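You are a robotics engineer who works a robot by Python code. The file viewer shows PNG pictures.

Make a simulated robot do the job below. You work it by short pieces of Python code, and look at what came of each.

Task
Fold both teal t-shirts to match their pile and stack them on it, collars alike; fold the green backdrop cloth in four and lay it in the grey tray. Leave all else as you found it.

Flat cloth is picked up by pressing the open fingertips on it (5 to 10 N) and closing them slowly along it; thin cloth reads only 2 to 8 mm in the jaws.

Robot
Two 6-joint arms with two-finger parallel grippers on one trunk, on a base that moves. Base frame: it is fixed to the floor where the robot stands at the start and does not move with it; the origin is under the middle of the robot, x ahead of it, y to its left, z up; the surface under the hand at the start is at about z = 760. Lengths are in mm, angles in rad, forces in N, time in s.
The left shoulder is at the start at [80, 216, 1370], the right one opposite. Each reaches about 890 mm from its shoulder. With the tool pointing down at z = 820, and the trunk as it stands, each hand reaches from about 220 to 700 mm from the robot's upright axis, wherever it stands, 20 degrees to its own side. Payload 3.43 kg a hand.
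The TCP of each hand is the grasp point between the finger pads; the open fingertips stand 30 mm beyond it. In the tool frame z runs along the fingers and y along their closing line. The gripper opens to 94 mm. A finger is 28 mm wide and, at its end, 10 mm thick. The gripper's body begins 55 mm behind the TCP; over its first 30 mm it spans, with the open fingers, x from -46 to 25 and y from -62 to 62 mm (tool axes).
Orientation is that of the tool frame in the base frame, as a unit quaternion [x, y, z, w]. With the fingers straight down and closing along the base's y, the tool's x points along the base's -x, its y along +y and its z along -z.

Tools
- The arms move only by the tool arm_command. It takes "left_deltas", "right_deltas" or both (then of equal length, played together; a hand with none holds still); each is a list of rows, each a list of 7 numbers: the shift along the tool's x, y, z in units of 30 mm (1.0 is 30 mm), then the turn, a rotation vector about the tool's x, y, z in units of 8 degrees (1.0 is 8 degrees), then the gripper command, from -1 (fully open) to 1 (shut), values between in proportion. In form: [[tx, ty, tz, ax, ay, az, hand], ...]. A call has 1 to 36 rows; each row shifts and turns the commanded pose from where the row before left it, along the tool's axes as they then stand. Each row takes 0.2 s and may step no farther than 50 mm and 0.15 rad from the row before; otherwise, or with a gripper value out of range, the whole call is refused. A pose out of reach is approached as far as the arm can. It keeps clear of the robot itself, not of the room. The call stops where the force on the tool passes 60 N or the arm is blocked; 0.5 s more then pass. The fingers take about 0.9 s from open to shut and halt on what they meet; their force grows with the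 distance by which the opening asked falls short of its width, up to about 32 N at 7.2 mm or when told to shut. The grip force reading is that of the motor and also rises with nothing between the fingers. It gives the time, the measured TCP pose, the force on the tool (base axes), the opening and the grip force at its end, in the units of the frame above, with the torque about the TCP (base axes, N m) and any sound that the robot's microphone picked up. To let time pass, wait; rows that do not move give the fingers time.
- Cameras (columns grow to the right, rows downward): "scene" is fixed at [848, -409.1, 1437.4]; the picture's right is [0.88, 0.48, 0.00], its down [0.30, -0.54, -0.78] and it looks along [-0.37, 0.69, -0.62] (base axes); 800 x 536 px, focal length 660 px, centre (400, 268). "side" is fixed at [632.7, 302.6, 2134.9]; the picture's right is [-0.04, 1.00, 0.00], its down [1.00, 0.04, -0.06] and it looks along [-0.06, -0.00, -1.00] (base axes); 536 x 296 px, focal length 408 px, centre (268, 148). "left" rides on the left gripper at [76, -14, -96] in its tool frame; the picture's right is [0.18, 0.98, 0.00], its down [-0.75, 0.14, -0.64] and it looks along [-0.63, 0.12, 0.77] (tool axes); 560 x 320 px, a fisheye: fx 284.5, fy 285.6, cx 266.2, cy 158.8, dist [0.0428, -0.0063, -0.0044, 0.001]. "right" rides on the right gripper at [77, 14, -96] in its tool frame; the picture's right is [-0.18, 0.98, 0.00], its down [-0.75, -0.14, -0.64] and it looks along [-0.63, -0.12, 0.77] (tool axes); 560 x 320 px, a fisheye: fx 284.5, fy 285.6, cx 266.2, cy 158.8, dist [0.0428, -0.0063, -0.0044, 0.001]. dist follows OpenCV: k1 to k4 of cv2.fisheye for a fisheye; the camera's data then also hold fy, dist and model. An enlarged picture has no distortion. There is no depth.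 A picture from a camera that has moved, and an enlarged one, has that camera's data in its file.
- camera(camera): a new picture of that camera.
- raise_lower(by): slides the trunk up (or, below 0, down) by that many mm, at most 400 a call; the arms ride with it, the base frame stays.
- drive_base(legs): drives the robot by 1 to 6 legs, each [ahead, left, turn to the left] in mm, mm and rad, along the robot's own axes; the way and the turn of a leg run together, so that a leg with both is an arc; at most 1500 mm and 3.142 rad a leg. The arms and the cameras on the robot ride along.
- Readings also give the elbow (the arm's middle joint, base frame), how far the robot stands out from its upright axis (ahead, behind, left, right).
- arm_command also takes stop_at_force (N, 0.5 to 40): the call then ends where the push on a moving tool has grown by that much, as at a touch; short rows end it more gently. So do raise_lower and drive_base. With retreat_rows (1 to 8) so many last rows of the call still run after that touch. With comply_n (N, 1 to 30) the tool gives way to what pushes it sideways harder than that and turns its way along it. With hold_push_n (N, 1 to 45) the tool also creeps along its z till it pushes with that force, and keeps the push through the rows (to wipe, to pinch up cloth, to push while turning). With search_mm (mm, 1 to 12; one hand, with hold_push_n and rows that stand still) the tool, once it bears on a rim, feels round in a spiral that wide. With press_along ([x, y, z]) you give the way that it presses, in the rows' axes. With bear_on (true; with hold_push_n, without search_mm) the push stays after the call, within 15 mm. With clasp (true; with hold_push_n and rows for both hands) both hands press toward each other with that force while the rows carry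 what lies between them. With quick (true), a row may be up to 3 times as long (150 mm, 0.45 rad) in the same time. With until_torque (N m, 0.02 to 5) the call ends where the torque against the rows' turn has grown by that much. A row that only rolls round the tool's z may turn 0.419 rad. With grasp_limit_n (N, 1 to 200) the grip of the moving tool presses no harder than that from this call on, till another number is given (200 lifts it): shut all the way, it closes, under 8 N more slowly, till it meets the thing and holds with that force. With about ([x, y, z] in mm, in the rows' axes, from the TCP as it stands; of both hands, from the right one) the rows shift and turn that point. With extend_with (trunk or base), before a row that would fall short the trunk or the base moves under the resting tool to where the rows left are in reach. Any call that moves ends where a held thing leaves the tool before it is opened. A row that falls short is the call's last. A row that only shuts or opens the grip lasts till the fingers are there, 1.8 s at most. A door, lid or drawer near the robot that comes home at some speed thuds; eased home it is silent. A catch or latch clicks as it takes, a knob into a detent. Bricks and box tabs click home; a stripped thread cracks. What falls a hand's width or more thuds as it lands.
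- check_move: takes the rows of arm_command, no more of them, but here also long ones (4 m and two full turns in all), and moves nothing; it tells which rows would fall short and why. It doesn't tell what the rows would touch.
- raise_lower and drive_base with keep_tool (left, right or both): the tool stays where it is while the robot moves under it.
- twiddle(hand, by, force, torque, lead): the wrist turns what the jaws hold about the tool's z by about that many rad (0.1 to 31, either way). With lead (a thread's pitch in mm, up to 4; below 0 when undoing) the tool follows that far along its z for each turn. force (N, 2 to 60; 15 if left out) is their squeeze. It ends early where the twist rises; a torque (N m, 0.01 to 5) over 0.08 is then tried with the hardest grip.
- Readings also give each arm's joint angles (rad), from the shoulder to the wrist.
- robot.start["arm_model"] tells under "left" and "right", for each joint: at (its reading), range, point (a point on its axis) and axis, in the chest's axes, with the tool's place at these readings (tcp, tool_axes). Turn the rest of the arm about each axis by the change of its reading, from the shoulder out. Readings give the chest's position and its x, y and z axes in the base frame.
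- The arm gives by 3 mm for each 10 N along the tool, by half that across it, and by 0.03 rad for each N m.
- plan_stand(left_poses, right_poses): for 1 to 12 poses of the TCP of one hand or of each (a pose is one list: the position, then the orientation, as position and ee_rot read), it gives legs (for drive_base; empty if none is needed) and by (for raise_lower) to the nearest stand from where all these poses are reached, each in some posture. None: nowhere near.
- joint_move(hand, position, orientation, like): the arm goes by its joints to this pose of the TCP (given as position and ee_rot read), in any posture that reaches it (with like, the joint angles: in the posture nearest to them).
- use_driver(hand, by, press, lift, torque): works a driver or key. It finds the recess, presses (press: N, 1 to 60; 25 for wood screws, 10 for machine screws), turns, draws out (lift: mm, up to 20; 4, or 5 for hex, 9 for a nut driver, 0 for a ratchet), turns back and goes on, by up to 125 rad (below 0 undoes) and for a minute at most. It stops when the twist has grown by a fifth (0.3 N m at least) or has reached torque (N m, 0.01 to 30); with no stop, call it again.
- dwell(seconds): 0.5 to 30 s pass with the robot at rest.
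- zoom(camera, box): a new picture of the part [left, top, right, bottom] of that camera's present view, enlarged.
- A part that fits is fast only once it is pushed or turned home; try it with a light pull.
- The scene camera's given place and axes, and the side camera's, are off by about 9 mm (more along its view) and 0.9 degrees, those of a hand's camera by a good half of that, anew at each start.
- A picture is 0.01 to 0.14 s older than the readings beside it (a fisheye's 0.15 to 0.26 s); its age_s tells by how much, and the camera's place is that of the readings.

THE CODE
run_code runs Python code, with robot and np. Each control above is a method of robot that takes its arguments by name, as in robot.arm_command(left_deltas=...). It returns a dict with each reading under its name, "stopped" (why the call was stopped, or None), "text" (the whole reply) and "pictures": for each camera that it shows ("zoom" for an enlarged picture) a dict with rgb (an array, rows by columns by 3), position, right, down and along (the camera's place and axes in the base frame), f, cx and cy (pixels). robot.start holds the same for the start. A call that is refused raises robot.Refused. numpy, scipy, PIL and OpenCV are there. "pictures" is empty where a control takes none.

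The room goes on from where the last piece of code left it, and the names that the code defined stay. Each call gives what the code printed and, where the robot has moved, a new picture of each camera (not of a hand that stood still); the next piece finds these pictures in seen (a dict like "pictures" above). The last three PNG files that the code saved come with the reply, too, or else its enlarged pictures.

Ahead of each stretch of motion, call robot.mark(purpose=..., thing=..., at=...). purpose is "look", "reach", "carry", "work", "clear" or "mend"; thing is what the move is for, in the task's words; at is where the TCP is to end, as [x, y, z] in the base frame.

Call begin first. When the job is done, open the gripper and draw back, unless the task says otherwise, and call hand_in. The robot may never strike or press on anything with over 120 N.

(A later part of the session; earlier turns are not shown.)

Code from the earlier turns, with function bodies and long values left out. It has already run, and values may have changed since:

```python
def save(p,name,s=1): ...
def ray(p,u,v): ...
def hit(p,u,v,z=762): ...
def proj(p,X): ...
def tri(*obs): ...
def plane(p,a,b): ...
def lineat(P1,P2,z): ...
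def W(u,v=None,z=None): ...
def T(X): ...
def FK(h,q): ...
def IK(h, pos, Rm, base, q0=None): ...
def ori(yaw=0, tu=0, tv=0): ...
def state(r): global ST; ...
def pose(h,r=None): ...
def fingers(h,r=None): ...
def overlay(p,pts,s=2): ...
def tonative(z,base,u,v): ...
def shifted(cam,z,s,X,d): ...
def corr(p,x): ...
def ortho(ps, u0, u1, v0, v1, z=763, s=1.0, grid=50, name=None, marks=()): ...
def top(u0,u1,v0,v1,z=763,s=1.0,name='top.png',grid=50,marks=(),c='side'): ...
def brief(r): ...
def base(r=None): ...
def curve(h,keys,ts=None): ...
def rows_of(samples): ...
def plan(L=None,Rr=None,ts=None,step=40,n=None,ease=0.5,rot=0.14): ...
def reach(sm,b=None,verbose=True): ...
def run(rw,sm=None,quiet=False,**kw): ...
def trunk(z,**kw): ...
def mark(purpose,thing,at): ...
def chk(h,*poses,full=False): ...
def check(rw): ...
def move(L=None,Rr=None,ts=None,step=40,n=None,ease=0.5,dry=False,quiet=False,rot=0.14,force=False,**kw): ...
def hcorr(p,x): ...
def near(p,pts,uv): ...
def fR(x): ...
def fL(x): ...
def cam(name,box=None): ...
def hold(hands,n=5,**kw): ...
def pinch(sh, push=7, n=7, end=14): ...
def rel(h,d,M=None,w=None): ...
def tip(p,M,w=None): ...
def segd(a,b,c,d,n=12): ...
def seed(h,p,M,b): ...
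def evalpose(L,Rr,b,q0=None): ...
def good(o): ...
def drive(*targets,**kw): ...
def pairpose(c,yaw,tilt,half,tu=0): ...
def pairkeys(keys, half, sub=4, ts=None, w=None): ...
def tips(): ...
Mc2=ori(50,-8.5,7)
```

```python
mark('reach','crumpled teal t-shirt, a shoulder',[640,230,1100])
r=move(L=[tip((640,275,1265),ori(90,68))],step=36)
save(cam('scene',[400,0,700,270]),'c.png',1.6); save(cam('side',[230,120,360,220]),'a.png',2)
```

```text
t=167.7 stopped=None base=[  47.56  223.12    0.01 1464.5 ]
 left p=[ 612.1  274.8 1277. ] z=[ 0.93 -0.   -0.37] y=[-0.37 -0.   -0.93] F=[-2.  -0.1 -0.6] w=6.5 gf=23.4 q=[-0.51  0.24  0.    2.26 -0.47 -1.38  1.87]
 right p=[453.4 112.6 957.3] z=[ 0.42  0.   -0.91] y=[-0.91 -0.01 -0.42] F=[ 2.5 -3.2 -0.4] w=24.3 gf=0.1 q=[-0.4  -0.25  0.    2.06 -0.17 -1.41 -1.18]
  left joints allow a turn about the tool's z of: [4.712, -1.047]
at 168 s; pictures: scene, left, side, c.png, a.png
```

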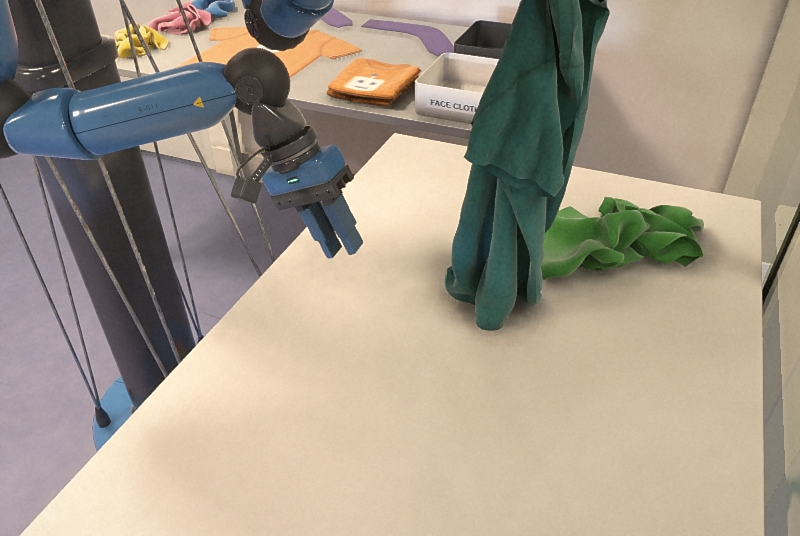

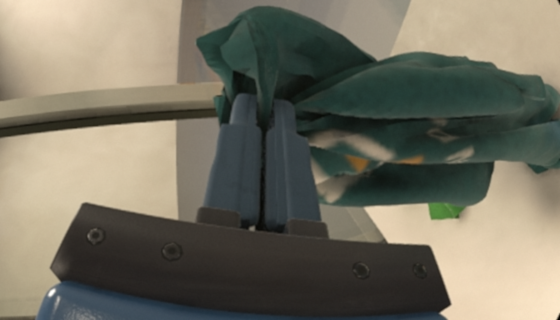

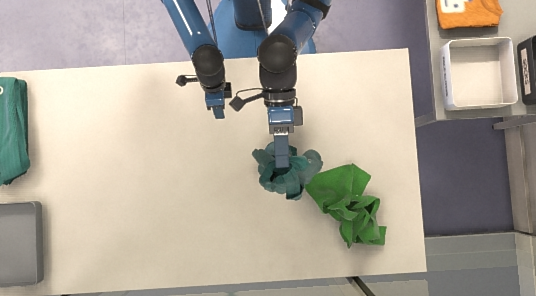

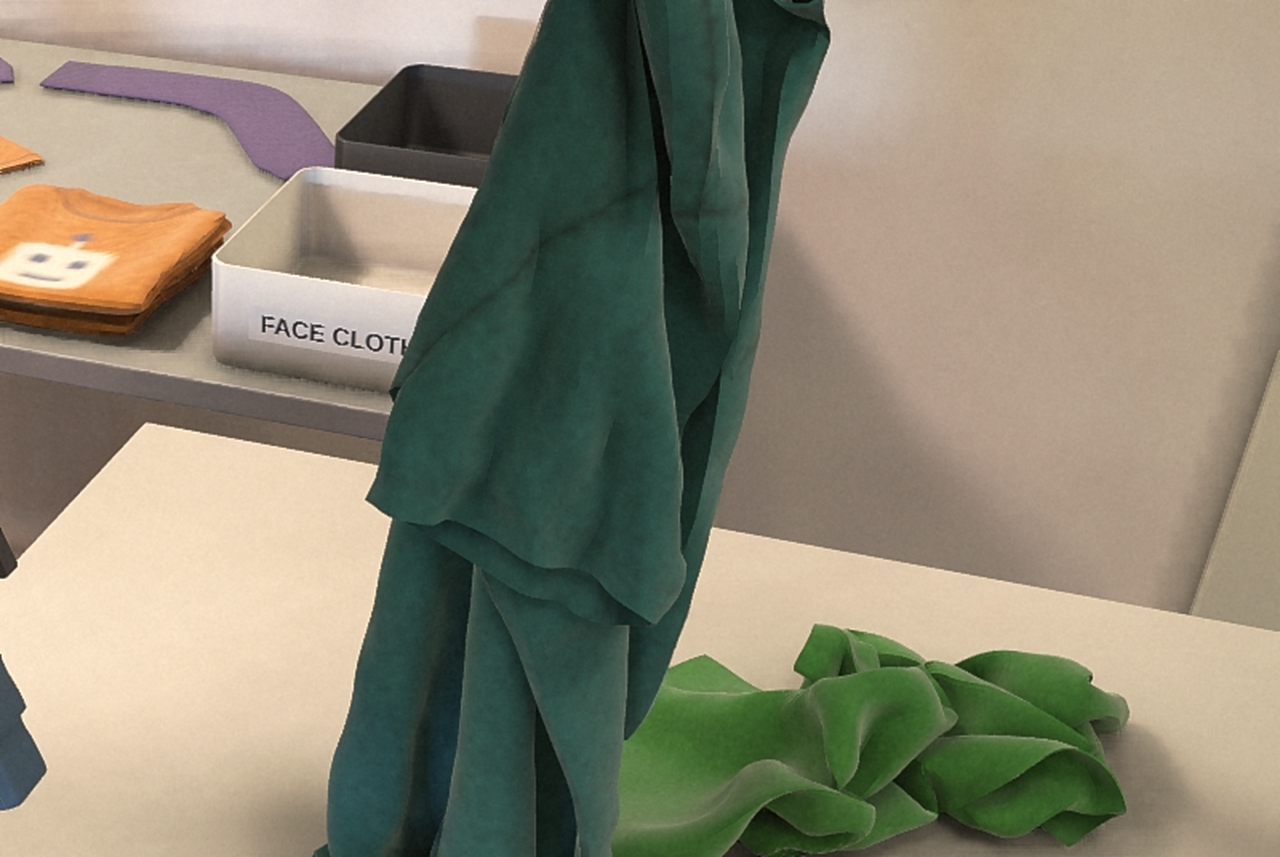

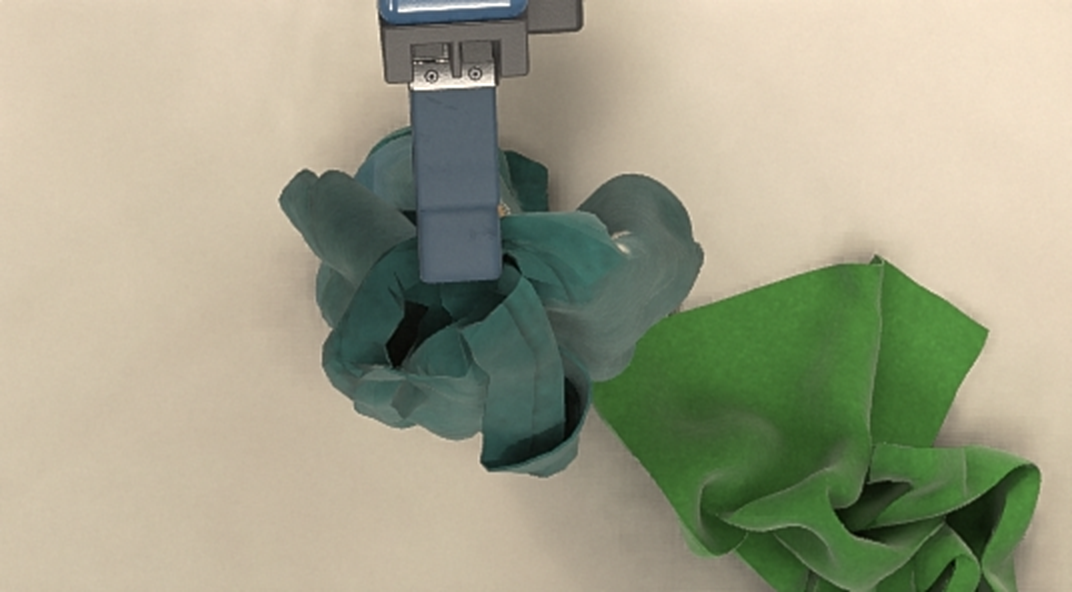

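```python
QS=cam('scene',[520,0,640,130]); save(QS,'c.png',1.6)
z=cam('scene',[400,0,700,270])
def along_ray(p,uv,axis,val):
    o,d=ray(p,*uv); o=T(o); d=T(d); return o+d*(val-o[axis])/d[axis]
for v in (240,265,290): print(along_ray(z,(715/1.6,213/1.6),1,v),along_ray(z,(672/1.6,213/1.6),1,v),along_ray(z,(745/1.6,213/1.6),1,v))
def frame(zd,xd):
    zd=np.array(zd,float); zd/=np.linalg.norm(zd); x=np.array(xd,float); x-=zd*(x@zd); x/=np.linalg.norm(x); return np.stack([x,np.cross(zd,x),zd],1)
Mg=frame((0.2,0.88,-0.42),(0,0,-1))
rw,sm=move(Rr=[tip((560,70,1030),frame((0.45,0.4,-0.8),(-0.2,-0.8,-0.4)),40),tip((665,150,1150),Mg,40)],dry=True)
```

```text
[ 698.42  240.   1160.78] [ 683.7   240.   1158.61] [ 708.54  240.   1162.28]
[ 694.87  265.   1151.17] [ 679.65  265.   1148.92] [ 705.35  265.   1152.72]
[ 691.32  290.   1141.55] [ 675.6   290.   1139.23] [ 702.15  290.   1143.15]
check: 12 every row is in reach
 reach right n 12 err 0 elbow zmin 1100 q [ 0.14  0.44  0.    1.55  1.14 -1.67 -1.15]
at 168 s; pictures: scene, side, c.png
```

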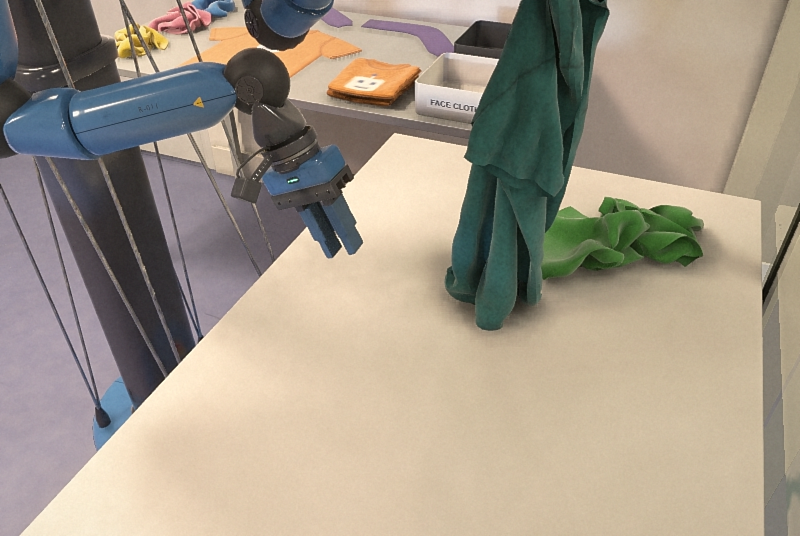

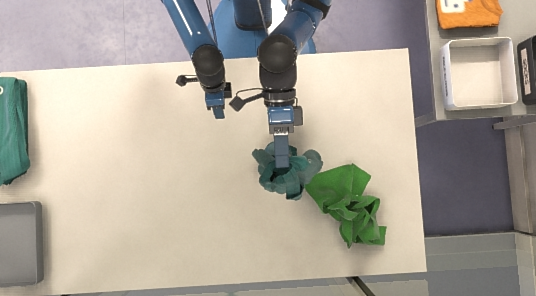

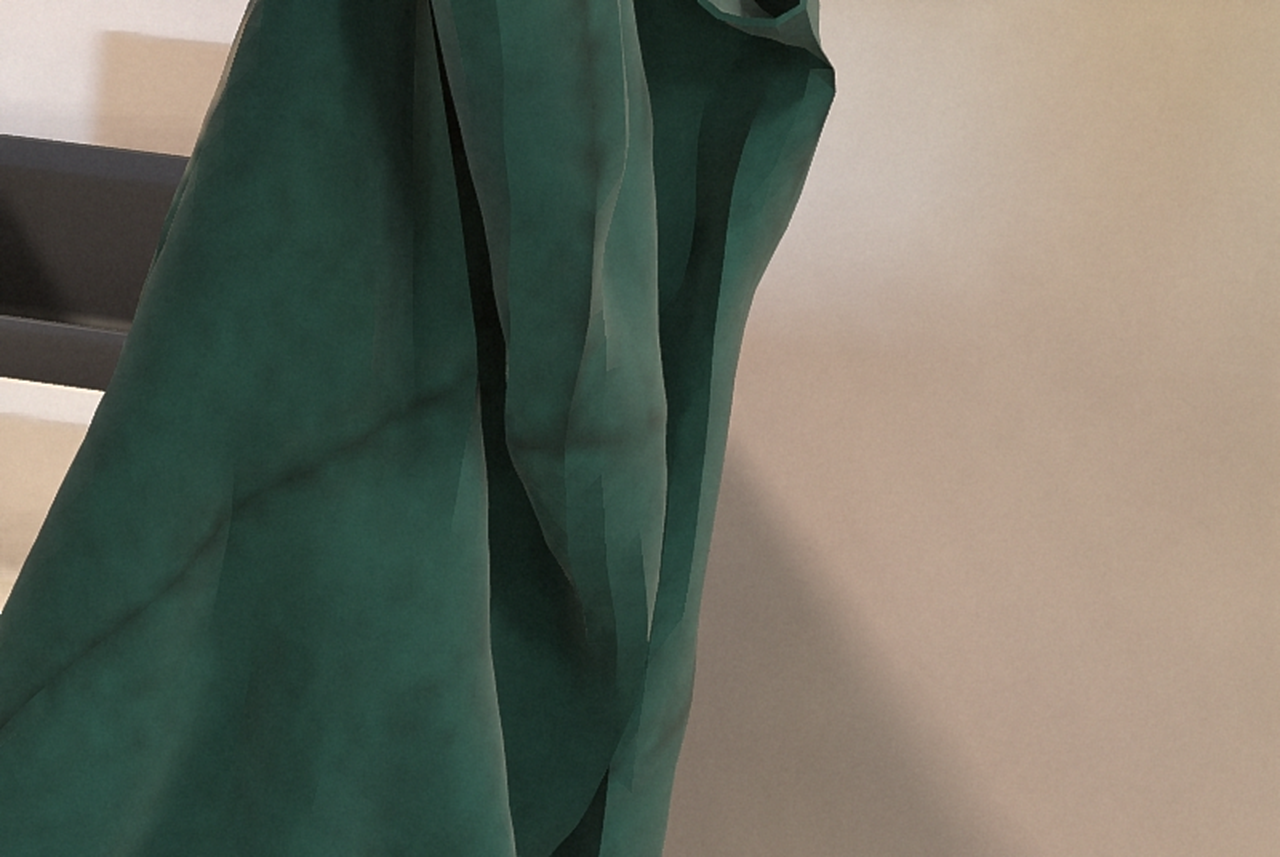

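```python
Mg=frame((0.15,0.92,-0.36),(0,0,-1))
r=move(Rr=[tip((560,70,1040),frame((0.45,0.4,-0.8),(-0.2,-0.8,-0.4)),40),tip((678,165,1185),Mg,40)])
QR=cam('right',[150,40,390,280]); save(QR,'a.png',2)
```

```text
t=171.4 stopped=None base=[  47.57  223.22    0.01 1464.5 ]
 left p=[ 612.3  274.9 1277.3] z=[ 0.93 -0.   -0.37] y=[-0.37 -0.   -0.93] F=[-2.1 -0.5 -1. ] w=6.5 gf=22.7 q=[-0.5   0.24  0.    2.26 -0.47 -1.38  1.87]
 right p=[ 673.8  138.4 1195.8] z=[ 0.15  0.92 -0.36] y=[-0.99  0.16 -0.  ] F=[ 1.7 -3.   3.4] w=40.3 gf=0.1 q=[ 0.12  0.54  0.    1.46  1.21 -1.68 -1.15]
  right joints allow a turn about the tool's z of: [4.014, -1.745]
at 172 s; pictures: scene, right, side, a.png
```

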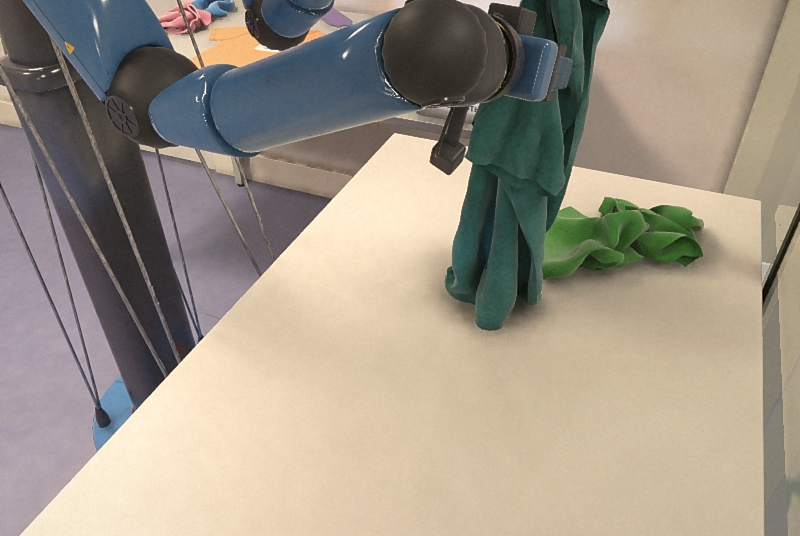

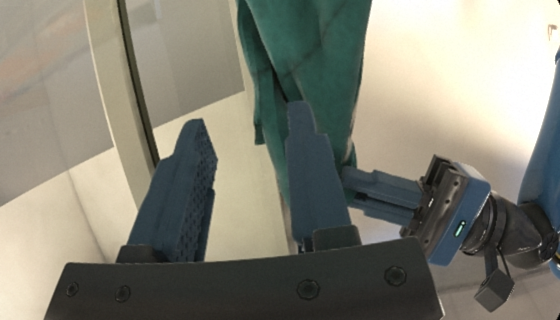

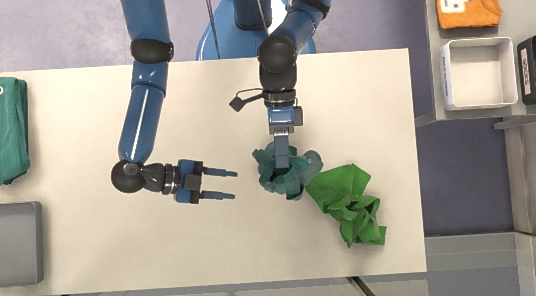

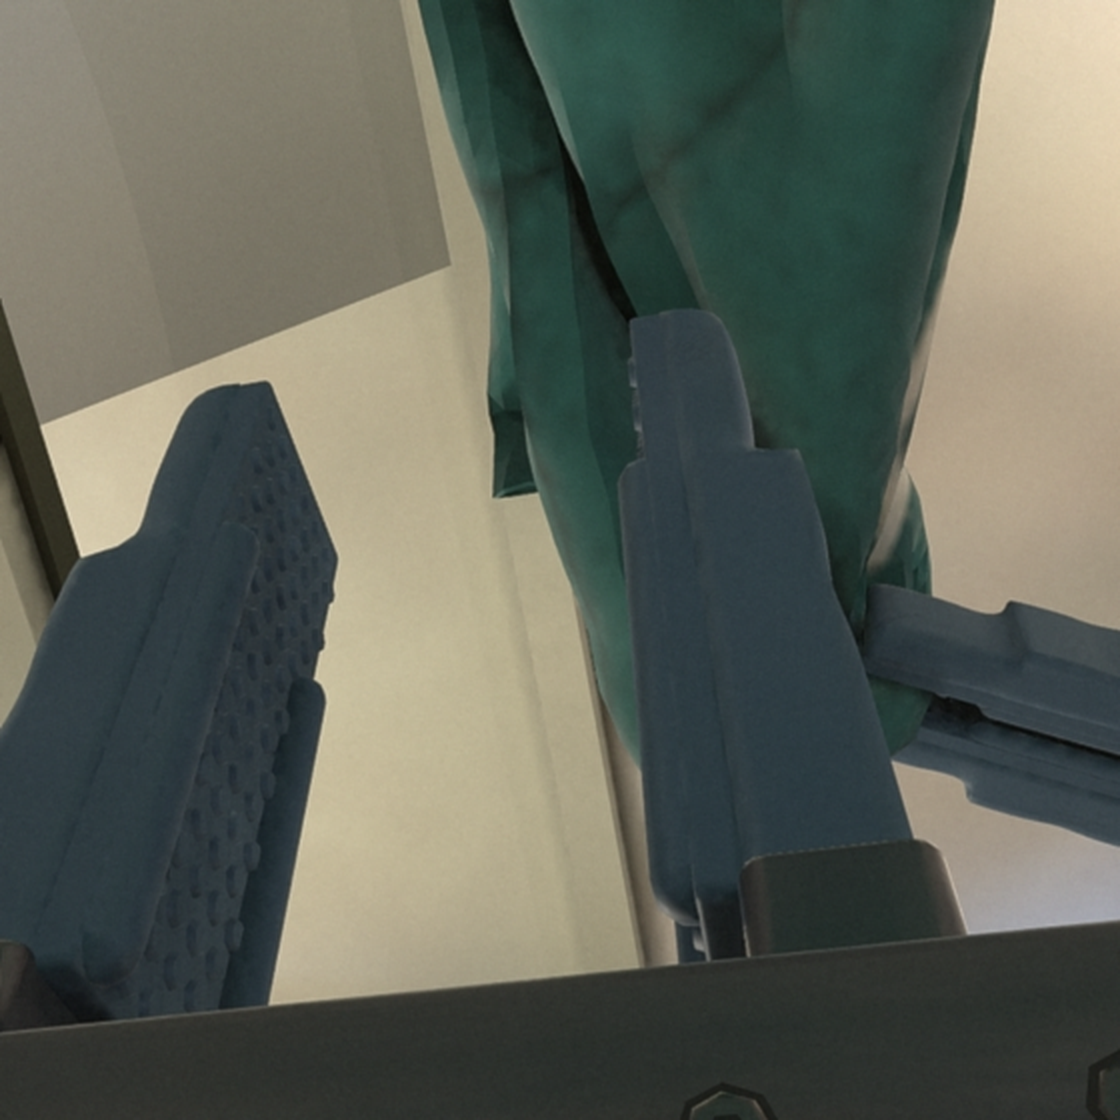

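```python
for nm,a,b in(('shoulder',(568,445),(507,182)),('ridge inner',(508,445),(565,168)),('front fold',(478,385),(598,215)),('seam mid',(232,512),(785,52))):
    X,e=tri((QS,a[0]/1.6,a[1]/1.6),(QR,b[0]/2,b[1]/2)); print(nm,T(X),e)
o=top(600,740,200,340,z=1150,s=6,name='a.png',grid=20)
```

```text
shoulder [ 691.51  251.35 1155.71] [0.6, 0.6]
ridge inner [ 681.04  251.08 1154.78] [1.2, 1.2]
front fold [ 675.46  249.31 1164.26] [0.3, 0.3]
seam mid [ 640.32  226.95 1145.12] [0.6, 0.6]
at 172 s; pictures: a.png
```

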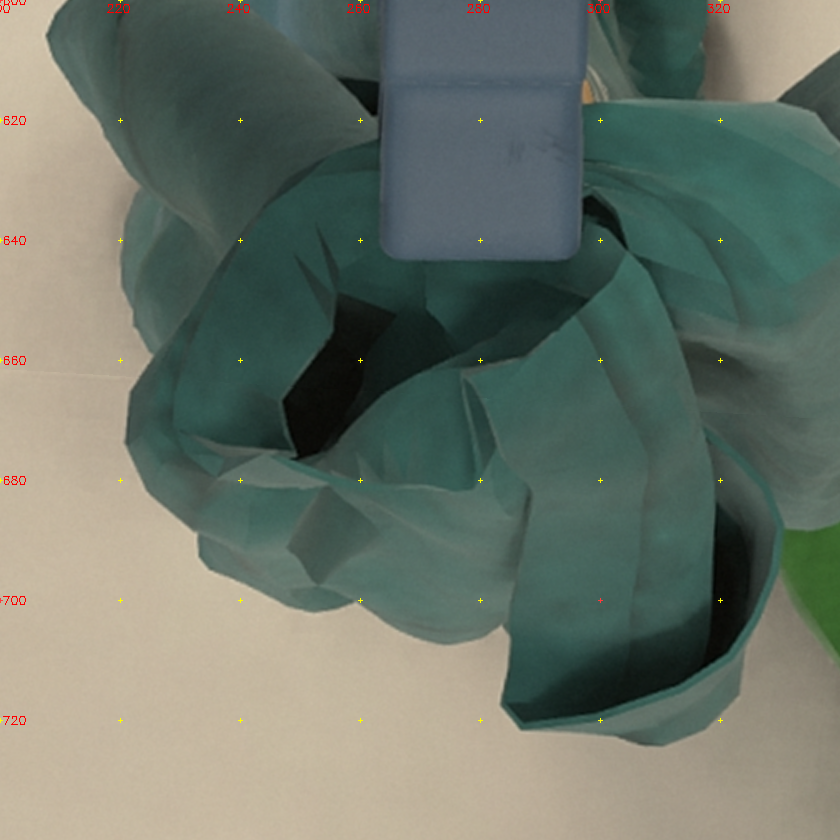

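```python
Mg2=frame((0.08,0.93,-0.36),(0,0,-1))
r=move(Rr=[tip((695,232,1167),Mg2,36),tip((699,274,1151),Mg2,36)],ts=[2,4],n=8)
QR=cam('right',[150,0,390,240]); save(QR,'a.png',1.5)
o=top(600,740,200,340,z=1150,s=5,name='b.png',grid=20)
```

```text
t=174.3 stopped=None base=[  47.56  223.12    0.01 1464.5 ]
 left p=[ 612.2  274.8 1277.4] z=[ 0.93 -0.   -0.37] y=[-0.37 -0.   -0.93] F=[-2.1 -0.4 -0.7] w=6.5 gf=23.4 q=[-0.51  0.24  0.    2.26 -0.47 -1.38  1.87]
 right p=[ 695.9  245.2 1162.4] z=[ 0.08  0.93 -0.36] y=[-1.    0.08  0.  ] F=[-1.2 -2.5  2.8] w=37.2 gf=0.0 q=[-0.08  0.62  0.    1.21  1.17 -1.51 -1.27]
  right joints allow a turn about the tool's z of: [4.189, -1.745]
at 175 s; pictures: scene, right, side, a.png, b.png
```

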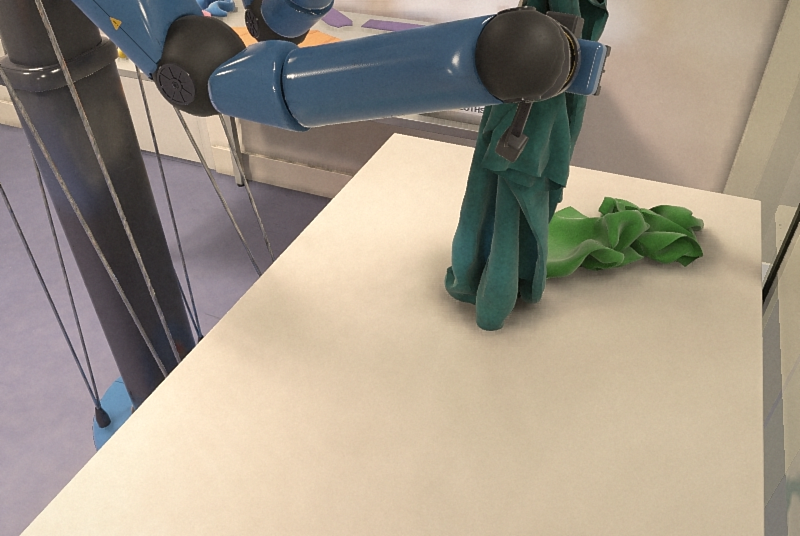

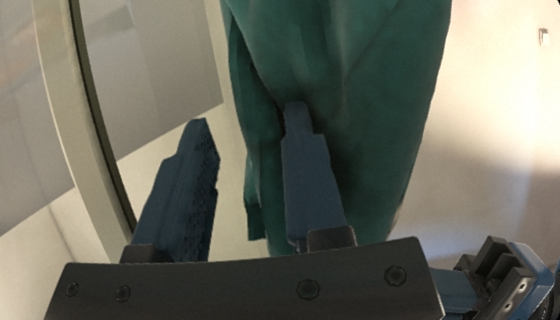

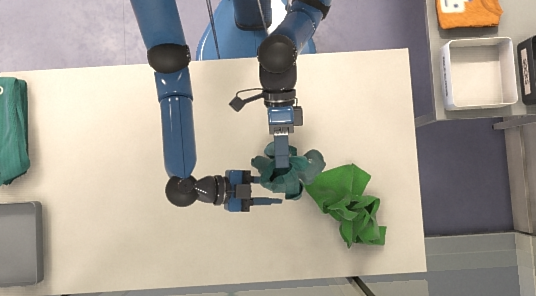

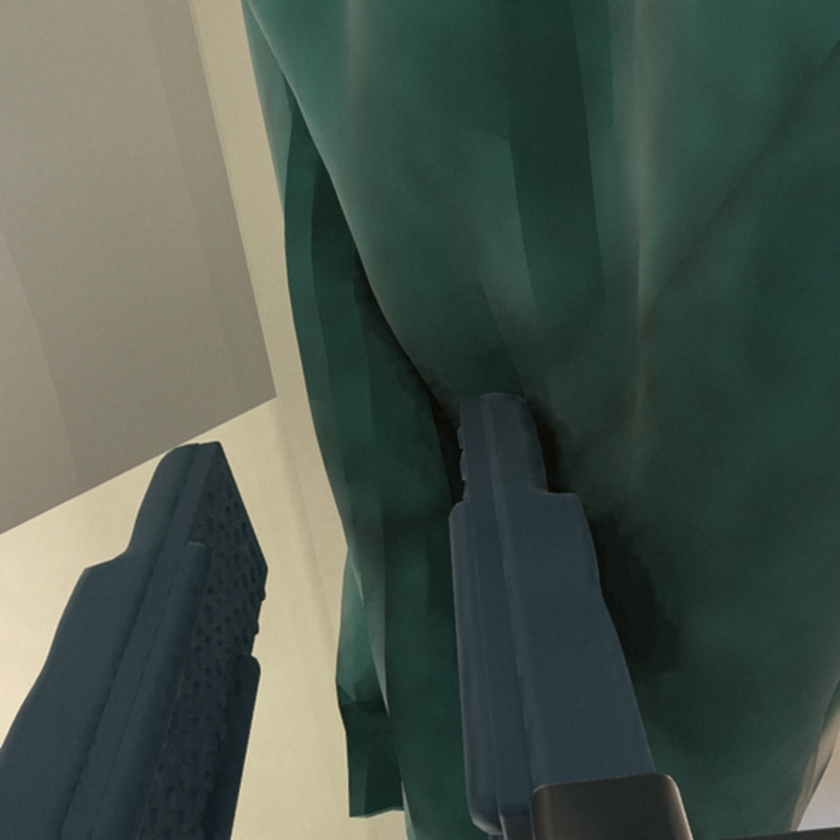

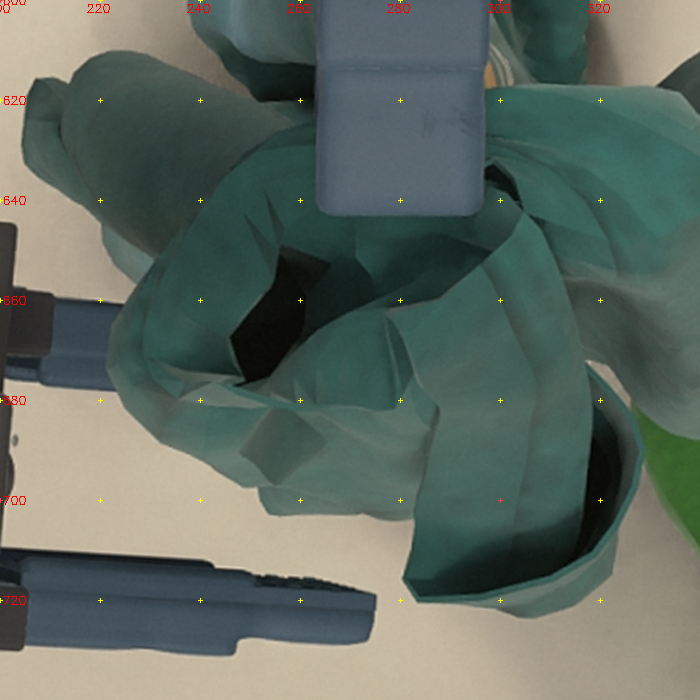

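```python
print(along_ray(QR,(372/1.5,522/1.5),2,1156),tips()[1])
r=move(Rr=[tip((699,290,1146),Mg2,36)],n=3,quiet=True)
QR=cam('right',[150,0,390,240]); save(QR,'a.png',1.5)
o=top(600,740,200,340,z=1150,s=5,name='b.png',grid=20)
```

```text
[ 695.37  268.48 1156.  ] [ 698.23  273.07 1151.57]
at 177 s; pictures: scene, right, side, a.png, b.png
```

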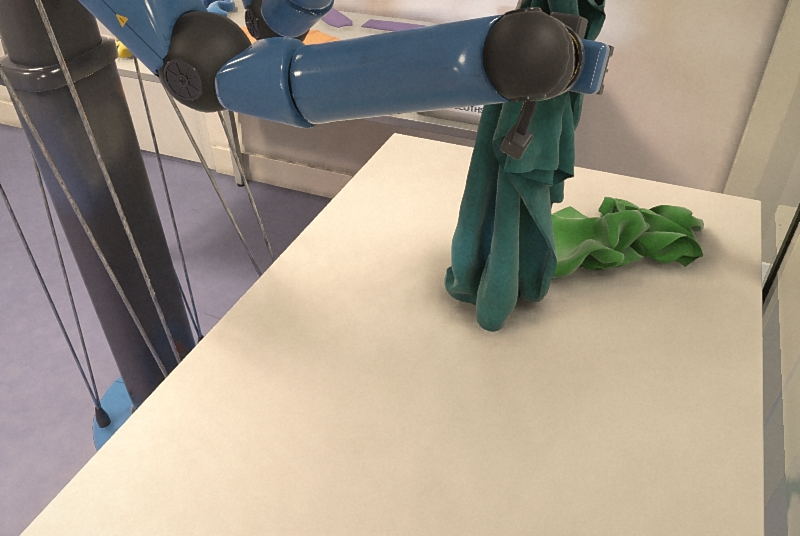

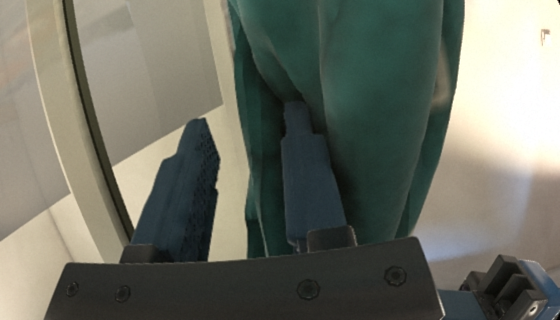

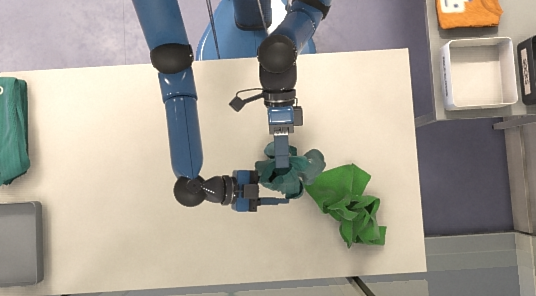

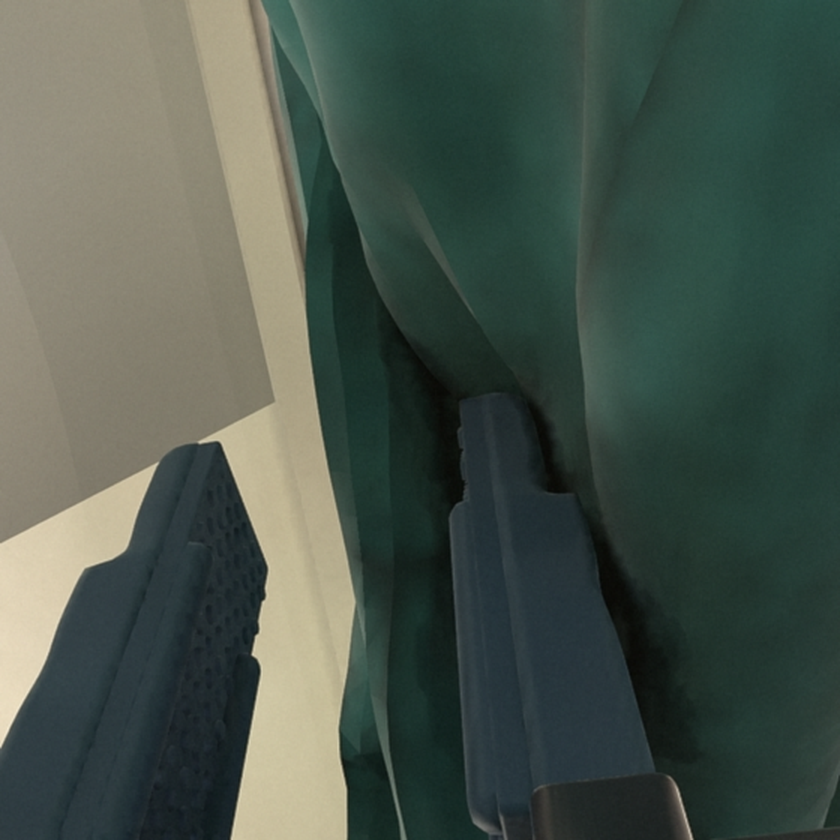

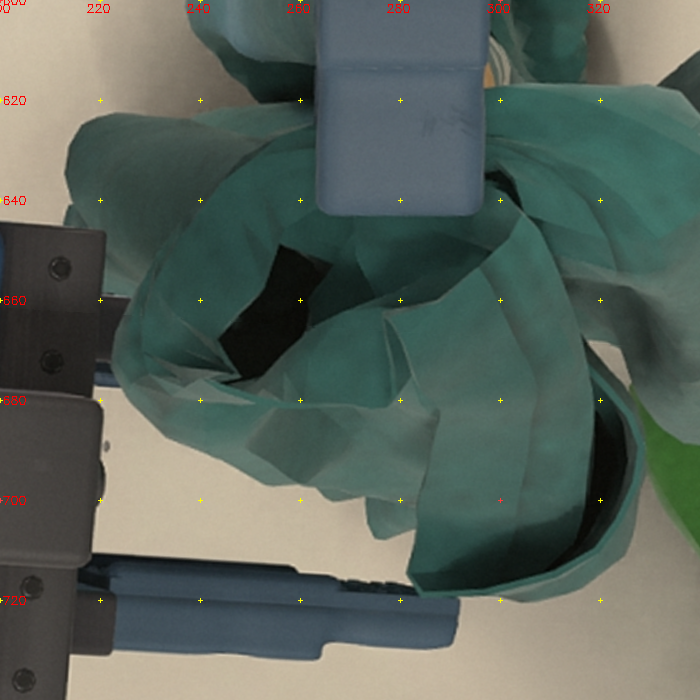

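```python
r=pinch({'right':(-0.45,0.04,0)},push=None,n=3,end=16)
QR=cam('right',[150,0,390,240]); save(QR,'a.png',1.5)
```

```text
t=178.7 stopped=None base=[  47.56  223.12    0.01 1464.5 ]
 left p=[ 612.2  274.8 1277.4] z=[ 0.93 -0.   -0.37] y=[-0.37 -0.   -0.93] F=[-1.9 -0.4 -0.8] w=6.5 gf=22.9 q=[-0.51  0.24  0.    2.26 -0.47 -1.38  1.87]
 right p=[ 690.4  262.5 1156.6] z=[ 0.08  0.93 -0.36] y=[-1.    0.08 -0.  ] F=[ 1.3 -3.7  2.5] w=6.5 gf=32.4 q=[-0.11  0.6   0.    1.22  1.16 -1.48 -1.27]
  right joints allow a turn about the tool's z of: [4.189, -1.745]
at 179 s; pictures: scene, right, side, a.png
```

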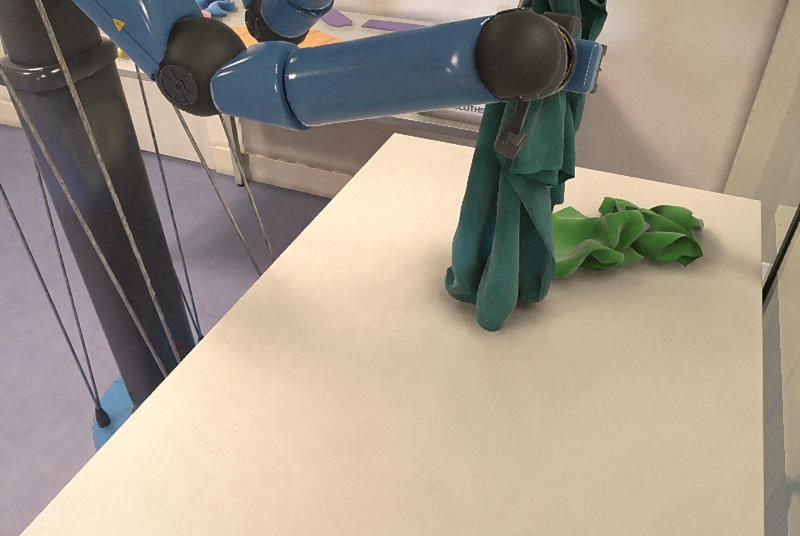

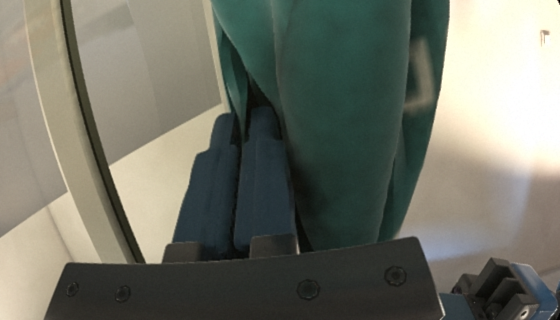

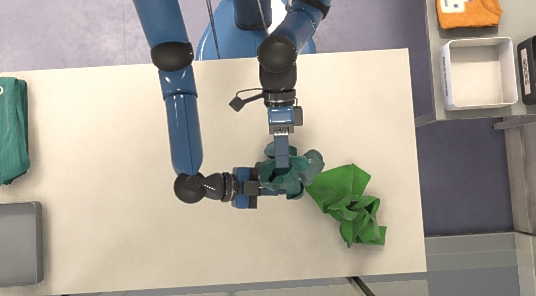

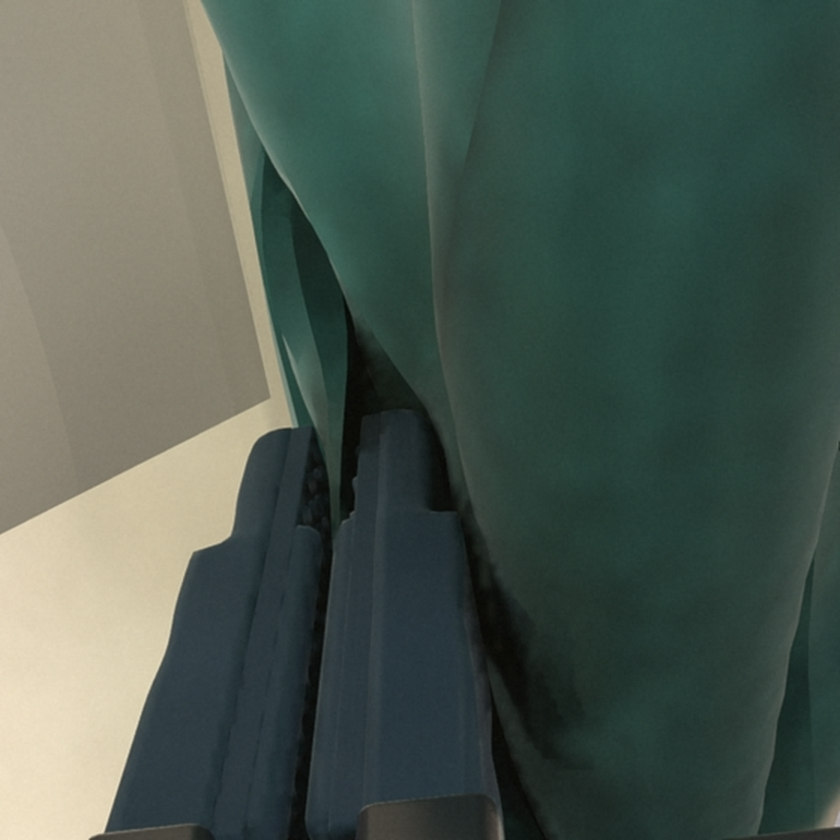

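```python
mark('work','crumpled teal t-shirt: hang it from one shoulder',[630,110,1450])
Mr=ori(90,72)
r=move(Rr=[tip((690,215,1190),frame((0.35,0.8,-0.45),(0.1,-0.45,-0.85)),0),tip((665,135,1290),frame((0.8,0.35,-0.45),(0.15,-0.9,-0.35)),0)],ts=[1,2.2],step=30)
save(cam('side',[130,100,360,230]),'a.png',2)
```

```text
t=182.7 stopped=None base=[  47.56  223.12    0.01 1464.5 ]
 left p=[ 611.8  273.3 1278.8] z=[ 0.93 -0.01 -0.37] y=[-0.37  0.   -0.93] F=[-3.4 -5.5  1.2] w=6.5 gf=22.5 q=[-0.51  0.24  0.    2.26 -0.46 -1.38  1.86]
 right p=[ 639.7  125.5 1302.9] z=[ 0.81  0.35 -0.46] y=[-0.55  0.23 -0.8 ] F=[ 5.9  2.3 -2.9] w=6.3 gf=32.5 q=[-0.13  0.36  0.    2.27  0.24 -1.55 -1.26]
  right joints allow a turn about the tool's z of: [4.189, -1.745]
at 183 s; pictures: scene, right, side, a.png
```

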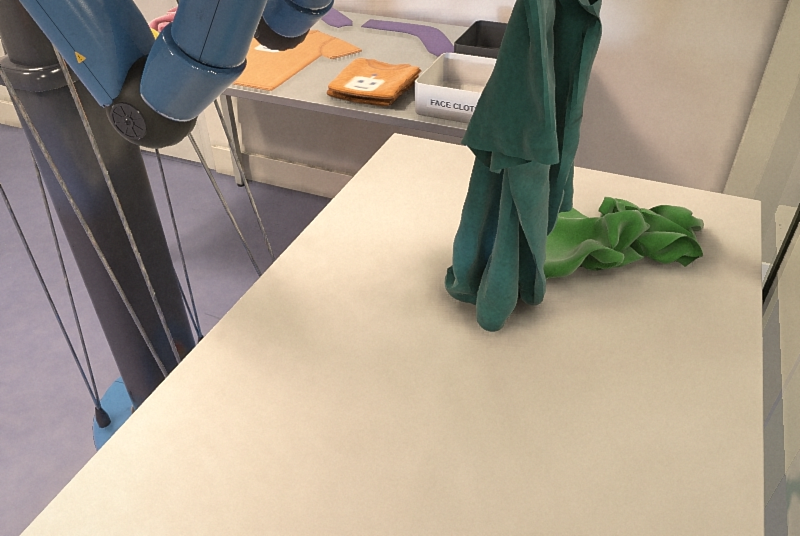

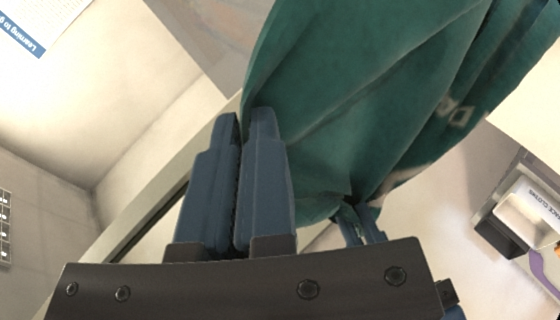

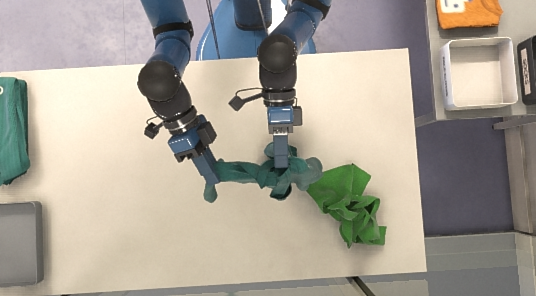

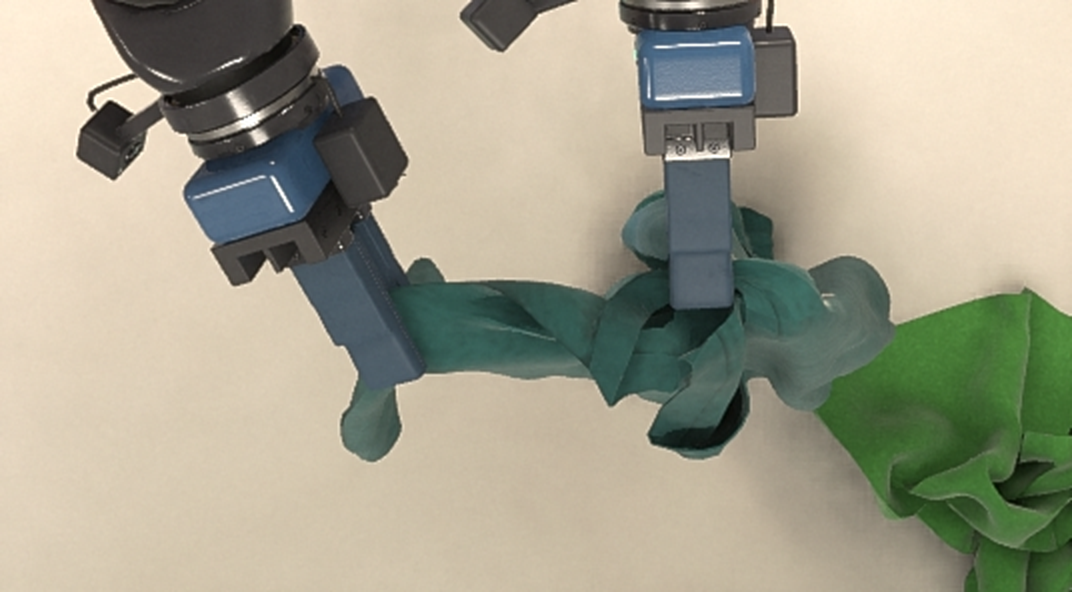

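```python
r=move(L=[tip((640,272,1265),ori(90,66),45),tip((590,300,1270),ori(80,60),45),tip((570,360,1230),frame((0.75,-0.3,-0.55),(-0.35,-0.75,-0.4)),40)],
       Rr=[tip((664,140,1290),frame((0.8,0.35,-0.45),(0.15,-0.9,-0.35)),0),tip((655,130,1340),frame((0.9,0.2,-0.35),(0.1,-0.95,-0.2)),0),tip((640,120,1470),ori(90,80),0)],ts=[1,1.8,3.2],n=13,ease=0.2)
save(cam('scene',[380,0,720,330]),'c.png',1.6); save(cam('side',[130,100,360,230]),'a.png',2)
```

```text
t=188.0 stopped=None base=[  47.57  223.22    0.01 1464.5 ]
 left p=[ 546.9  371.5 1245. ] z=[ 0.77 -0.3  -0.56] y=[-0.34  0.56 -0.76] F=[-2.2  0.1 -1.6] w=41.6 gf=0.2 q=[-0.03  0.1   0.    2.5   0.29 -1.66  0.98]
 right p=[ 610.9  119.1 1475.9] z=[ 0.98  0.   -0.18] y=[-0.18  0.   -0.98] F=[ 3.2 -5.8 -2.8] w=6.3 gf=32.2 q=[-0.37  0.65  0.    2.43 -0.37 -1.69 -1.54]
  left joints allow a turn about the tool's z of: [3.84, -1.92] | right joints allow a turn about the tool's z of: [4.538, -1.396]
at 190 s; pictures: scene, right, left, side, c.png, a.png
```

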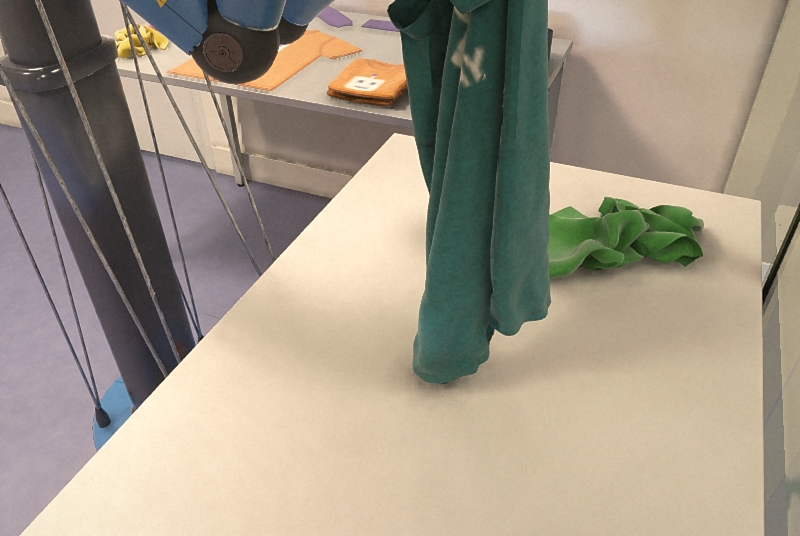

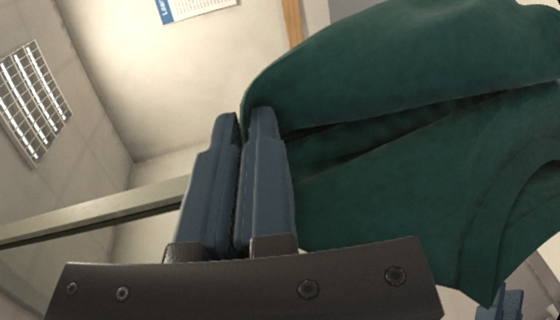

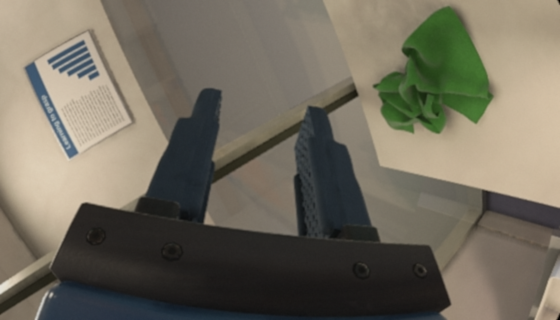

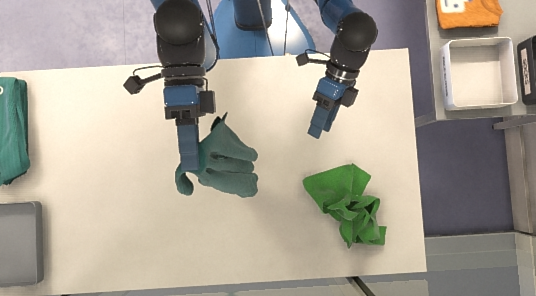

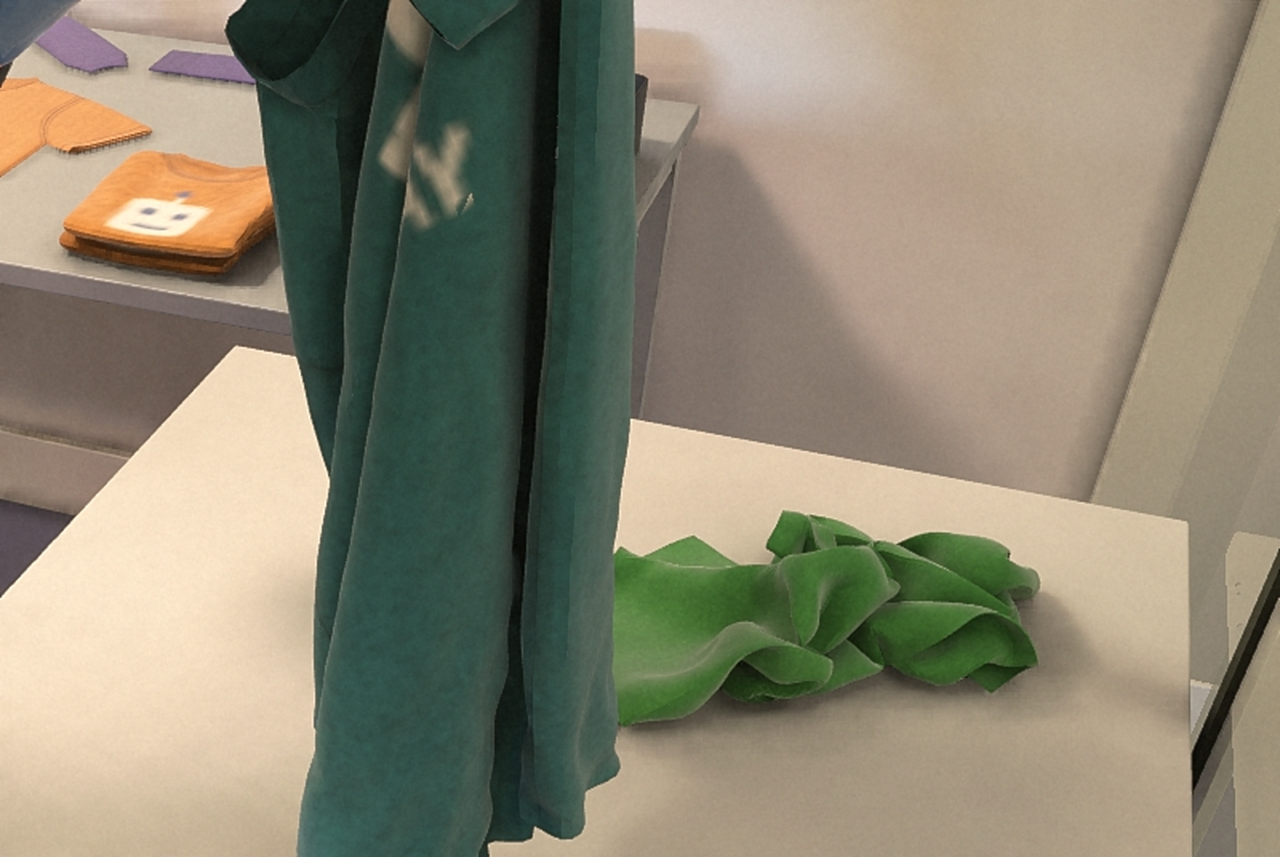

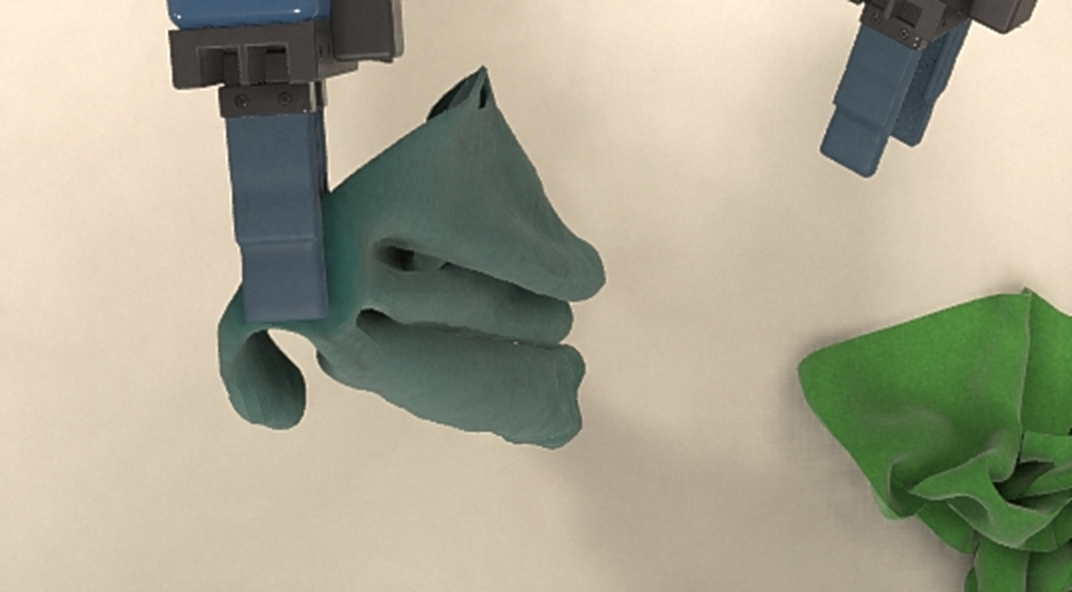

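```python
QS=cam('scene',[370,0,490,210]); save(QS,'c.png',1.8)
for v in (130,160,190): print(along_ray(cam('scene'),(413,141),1,v),along_ray(QS,(330,30),1,v))
save(cam('right',[380,120,560,320]),'b.png',1.5)
```

```text
[ 551.99  130.   1094.27] [ 539.99  130.   1233.7 ]
[ 539.85  160.   1077.44] [ 527.28  160.   1223.65]
[ 527.72  190.   1060.62] [ 514.56  190.   1213.6 ]
at 193 s; pictures: c.png, b.png
```

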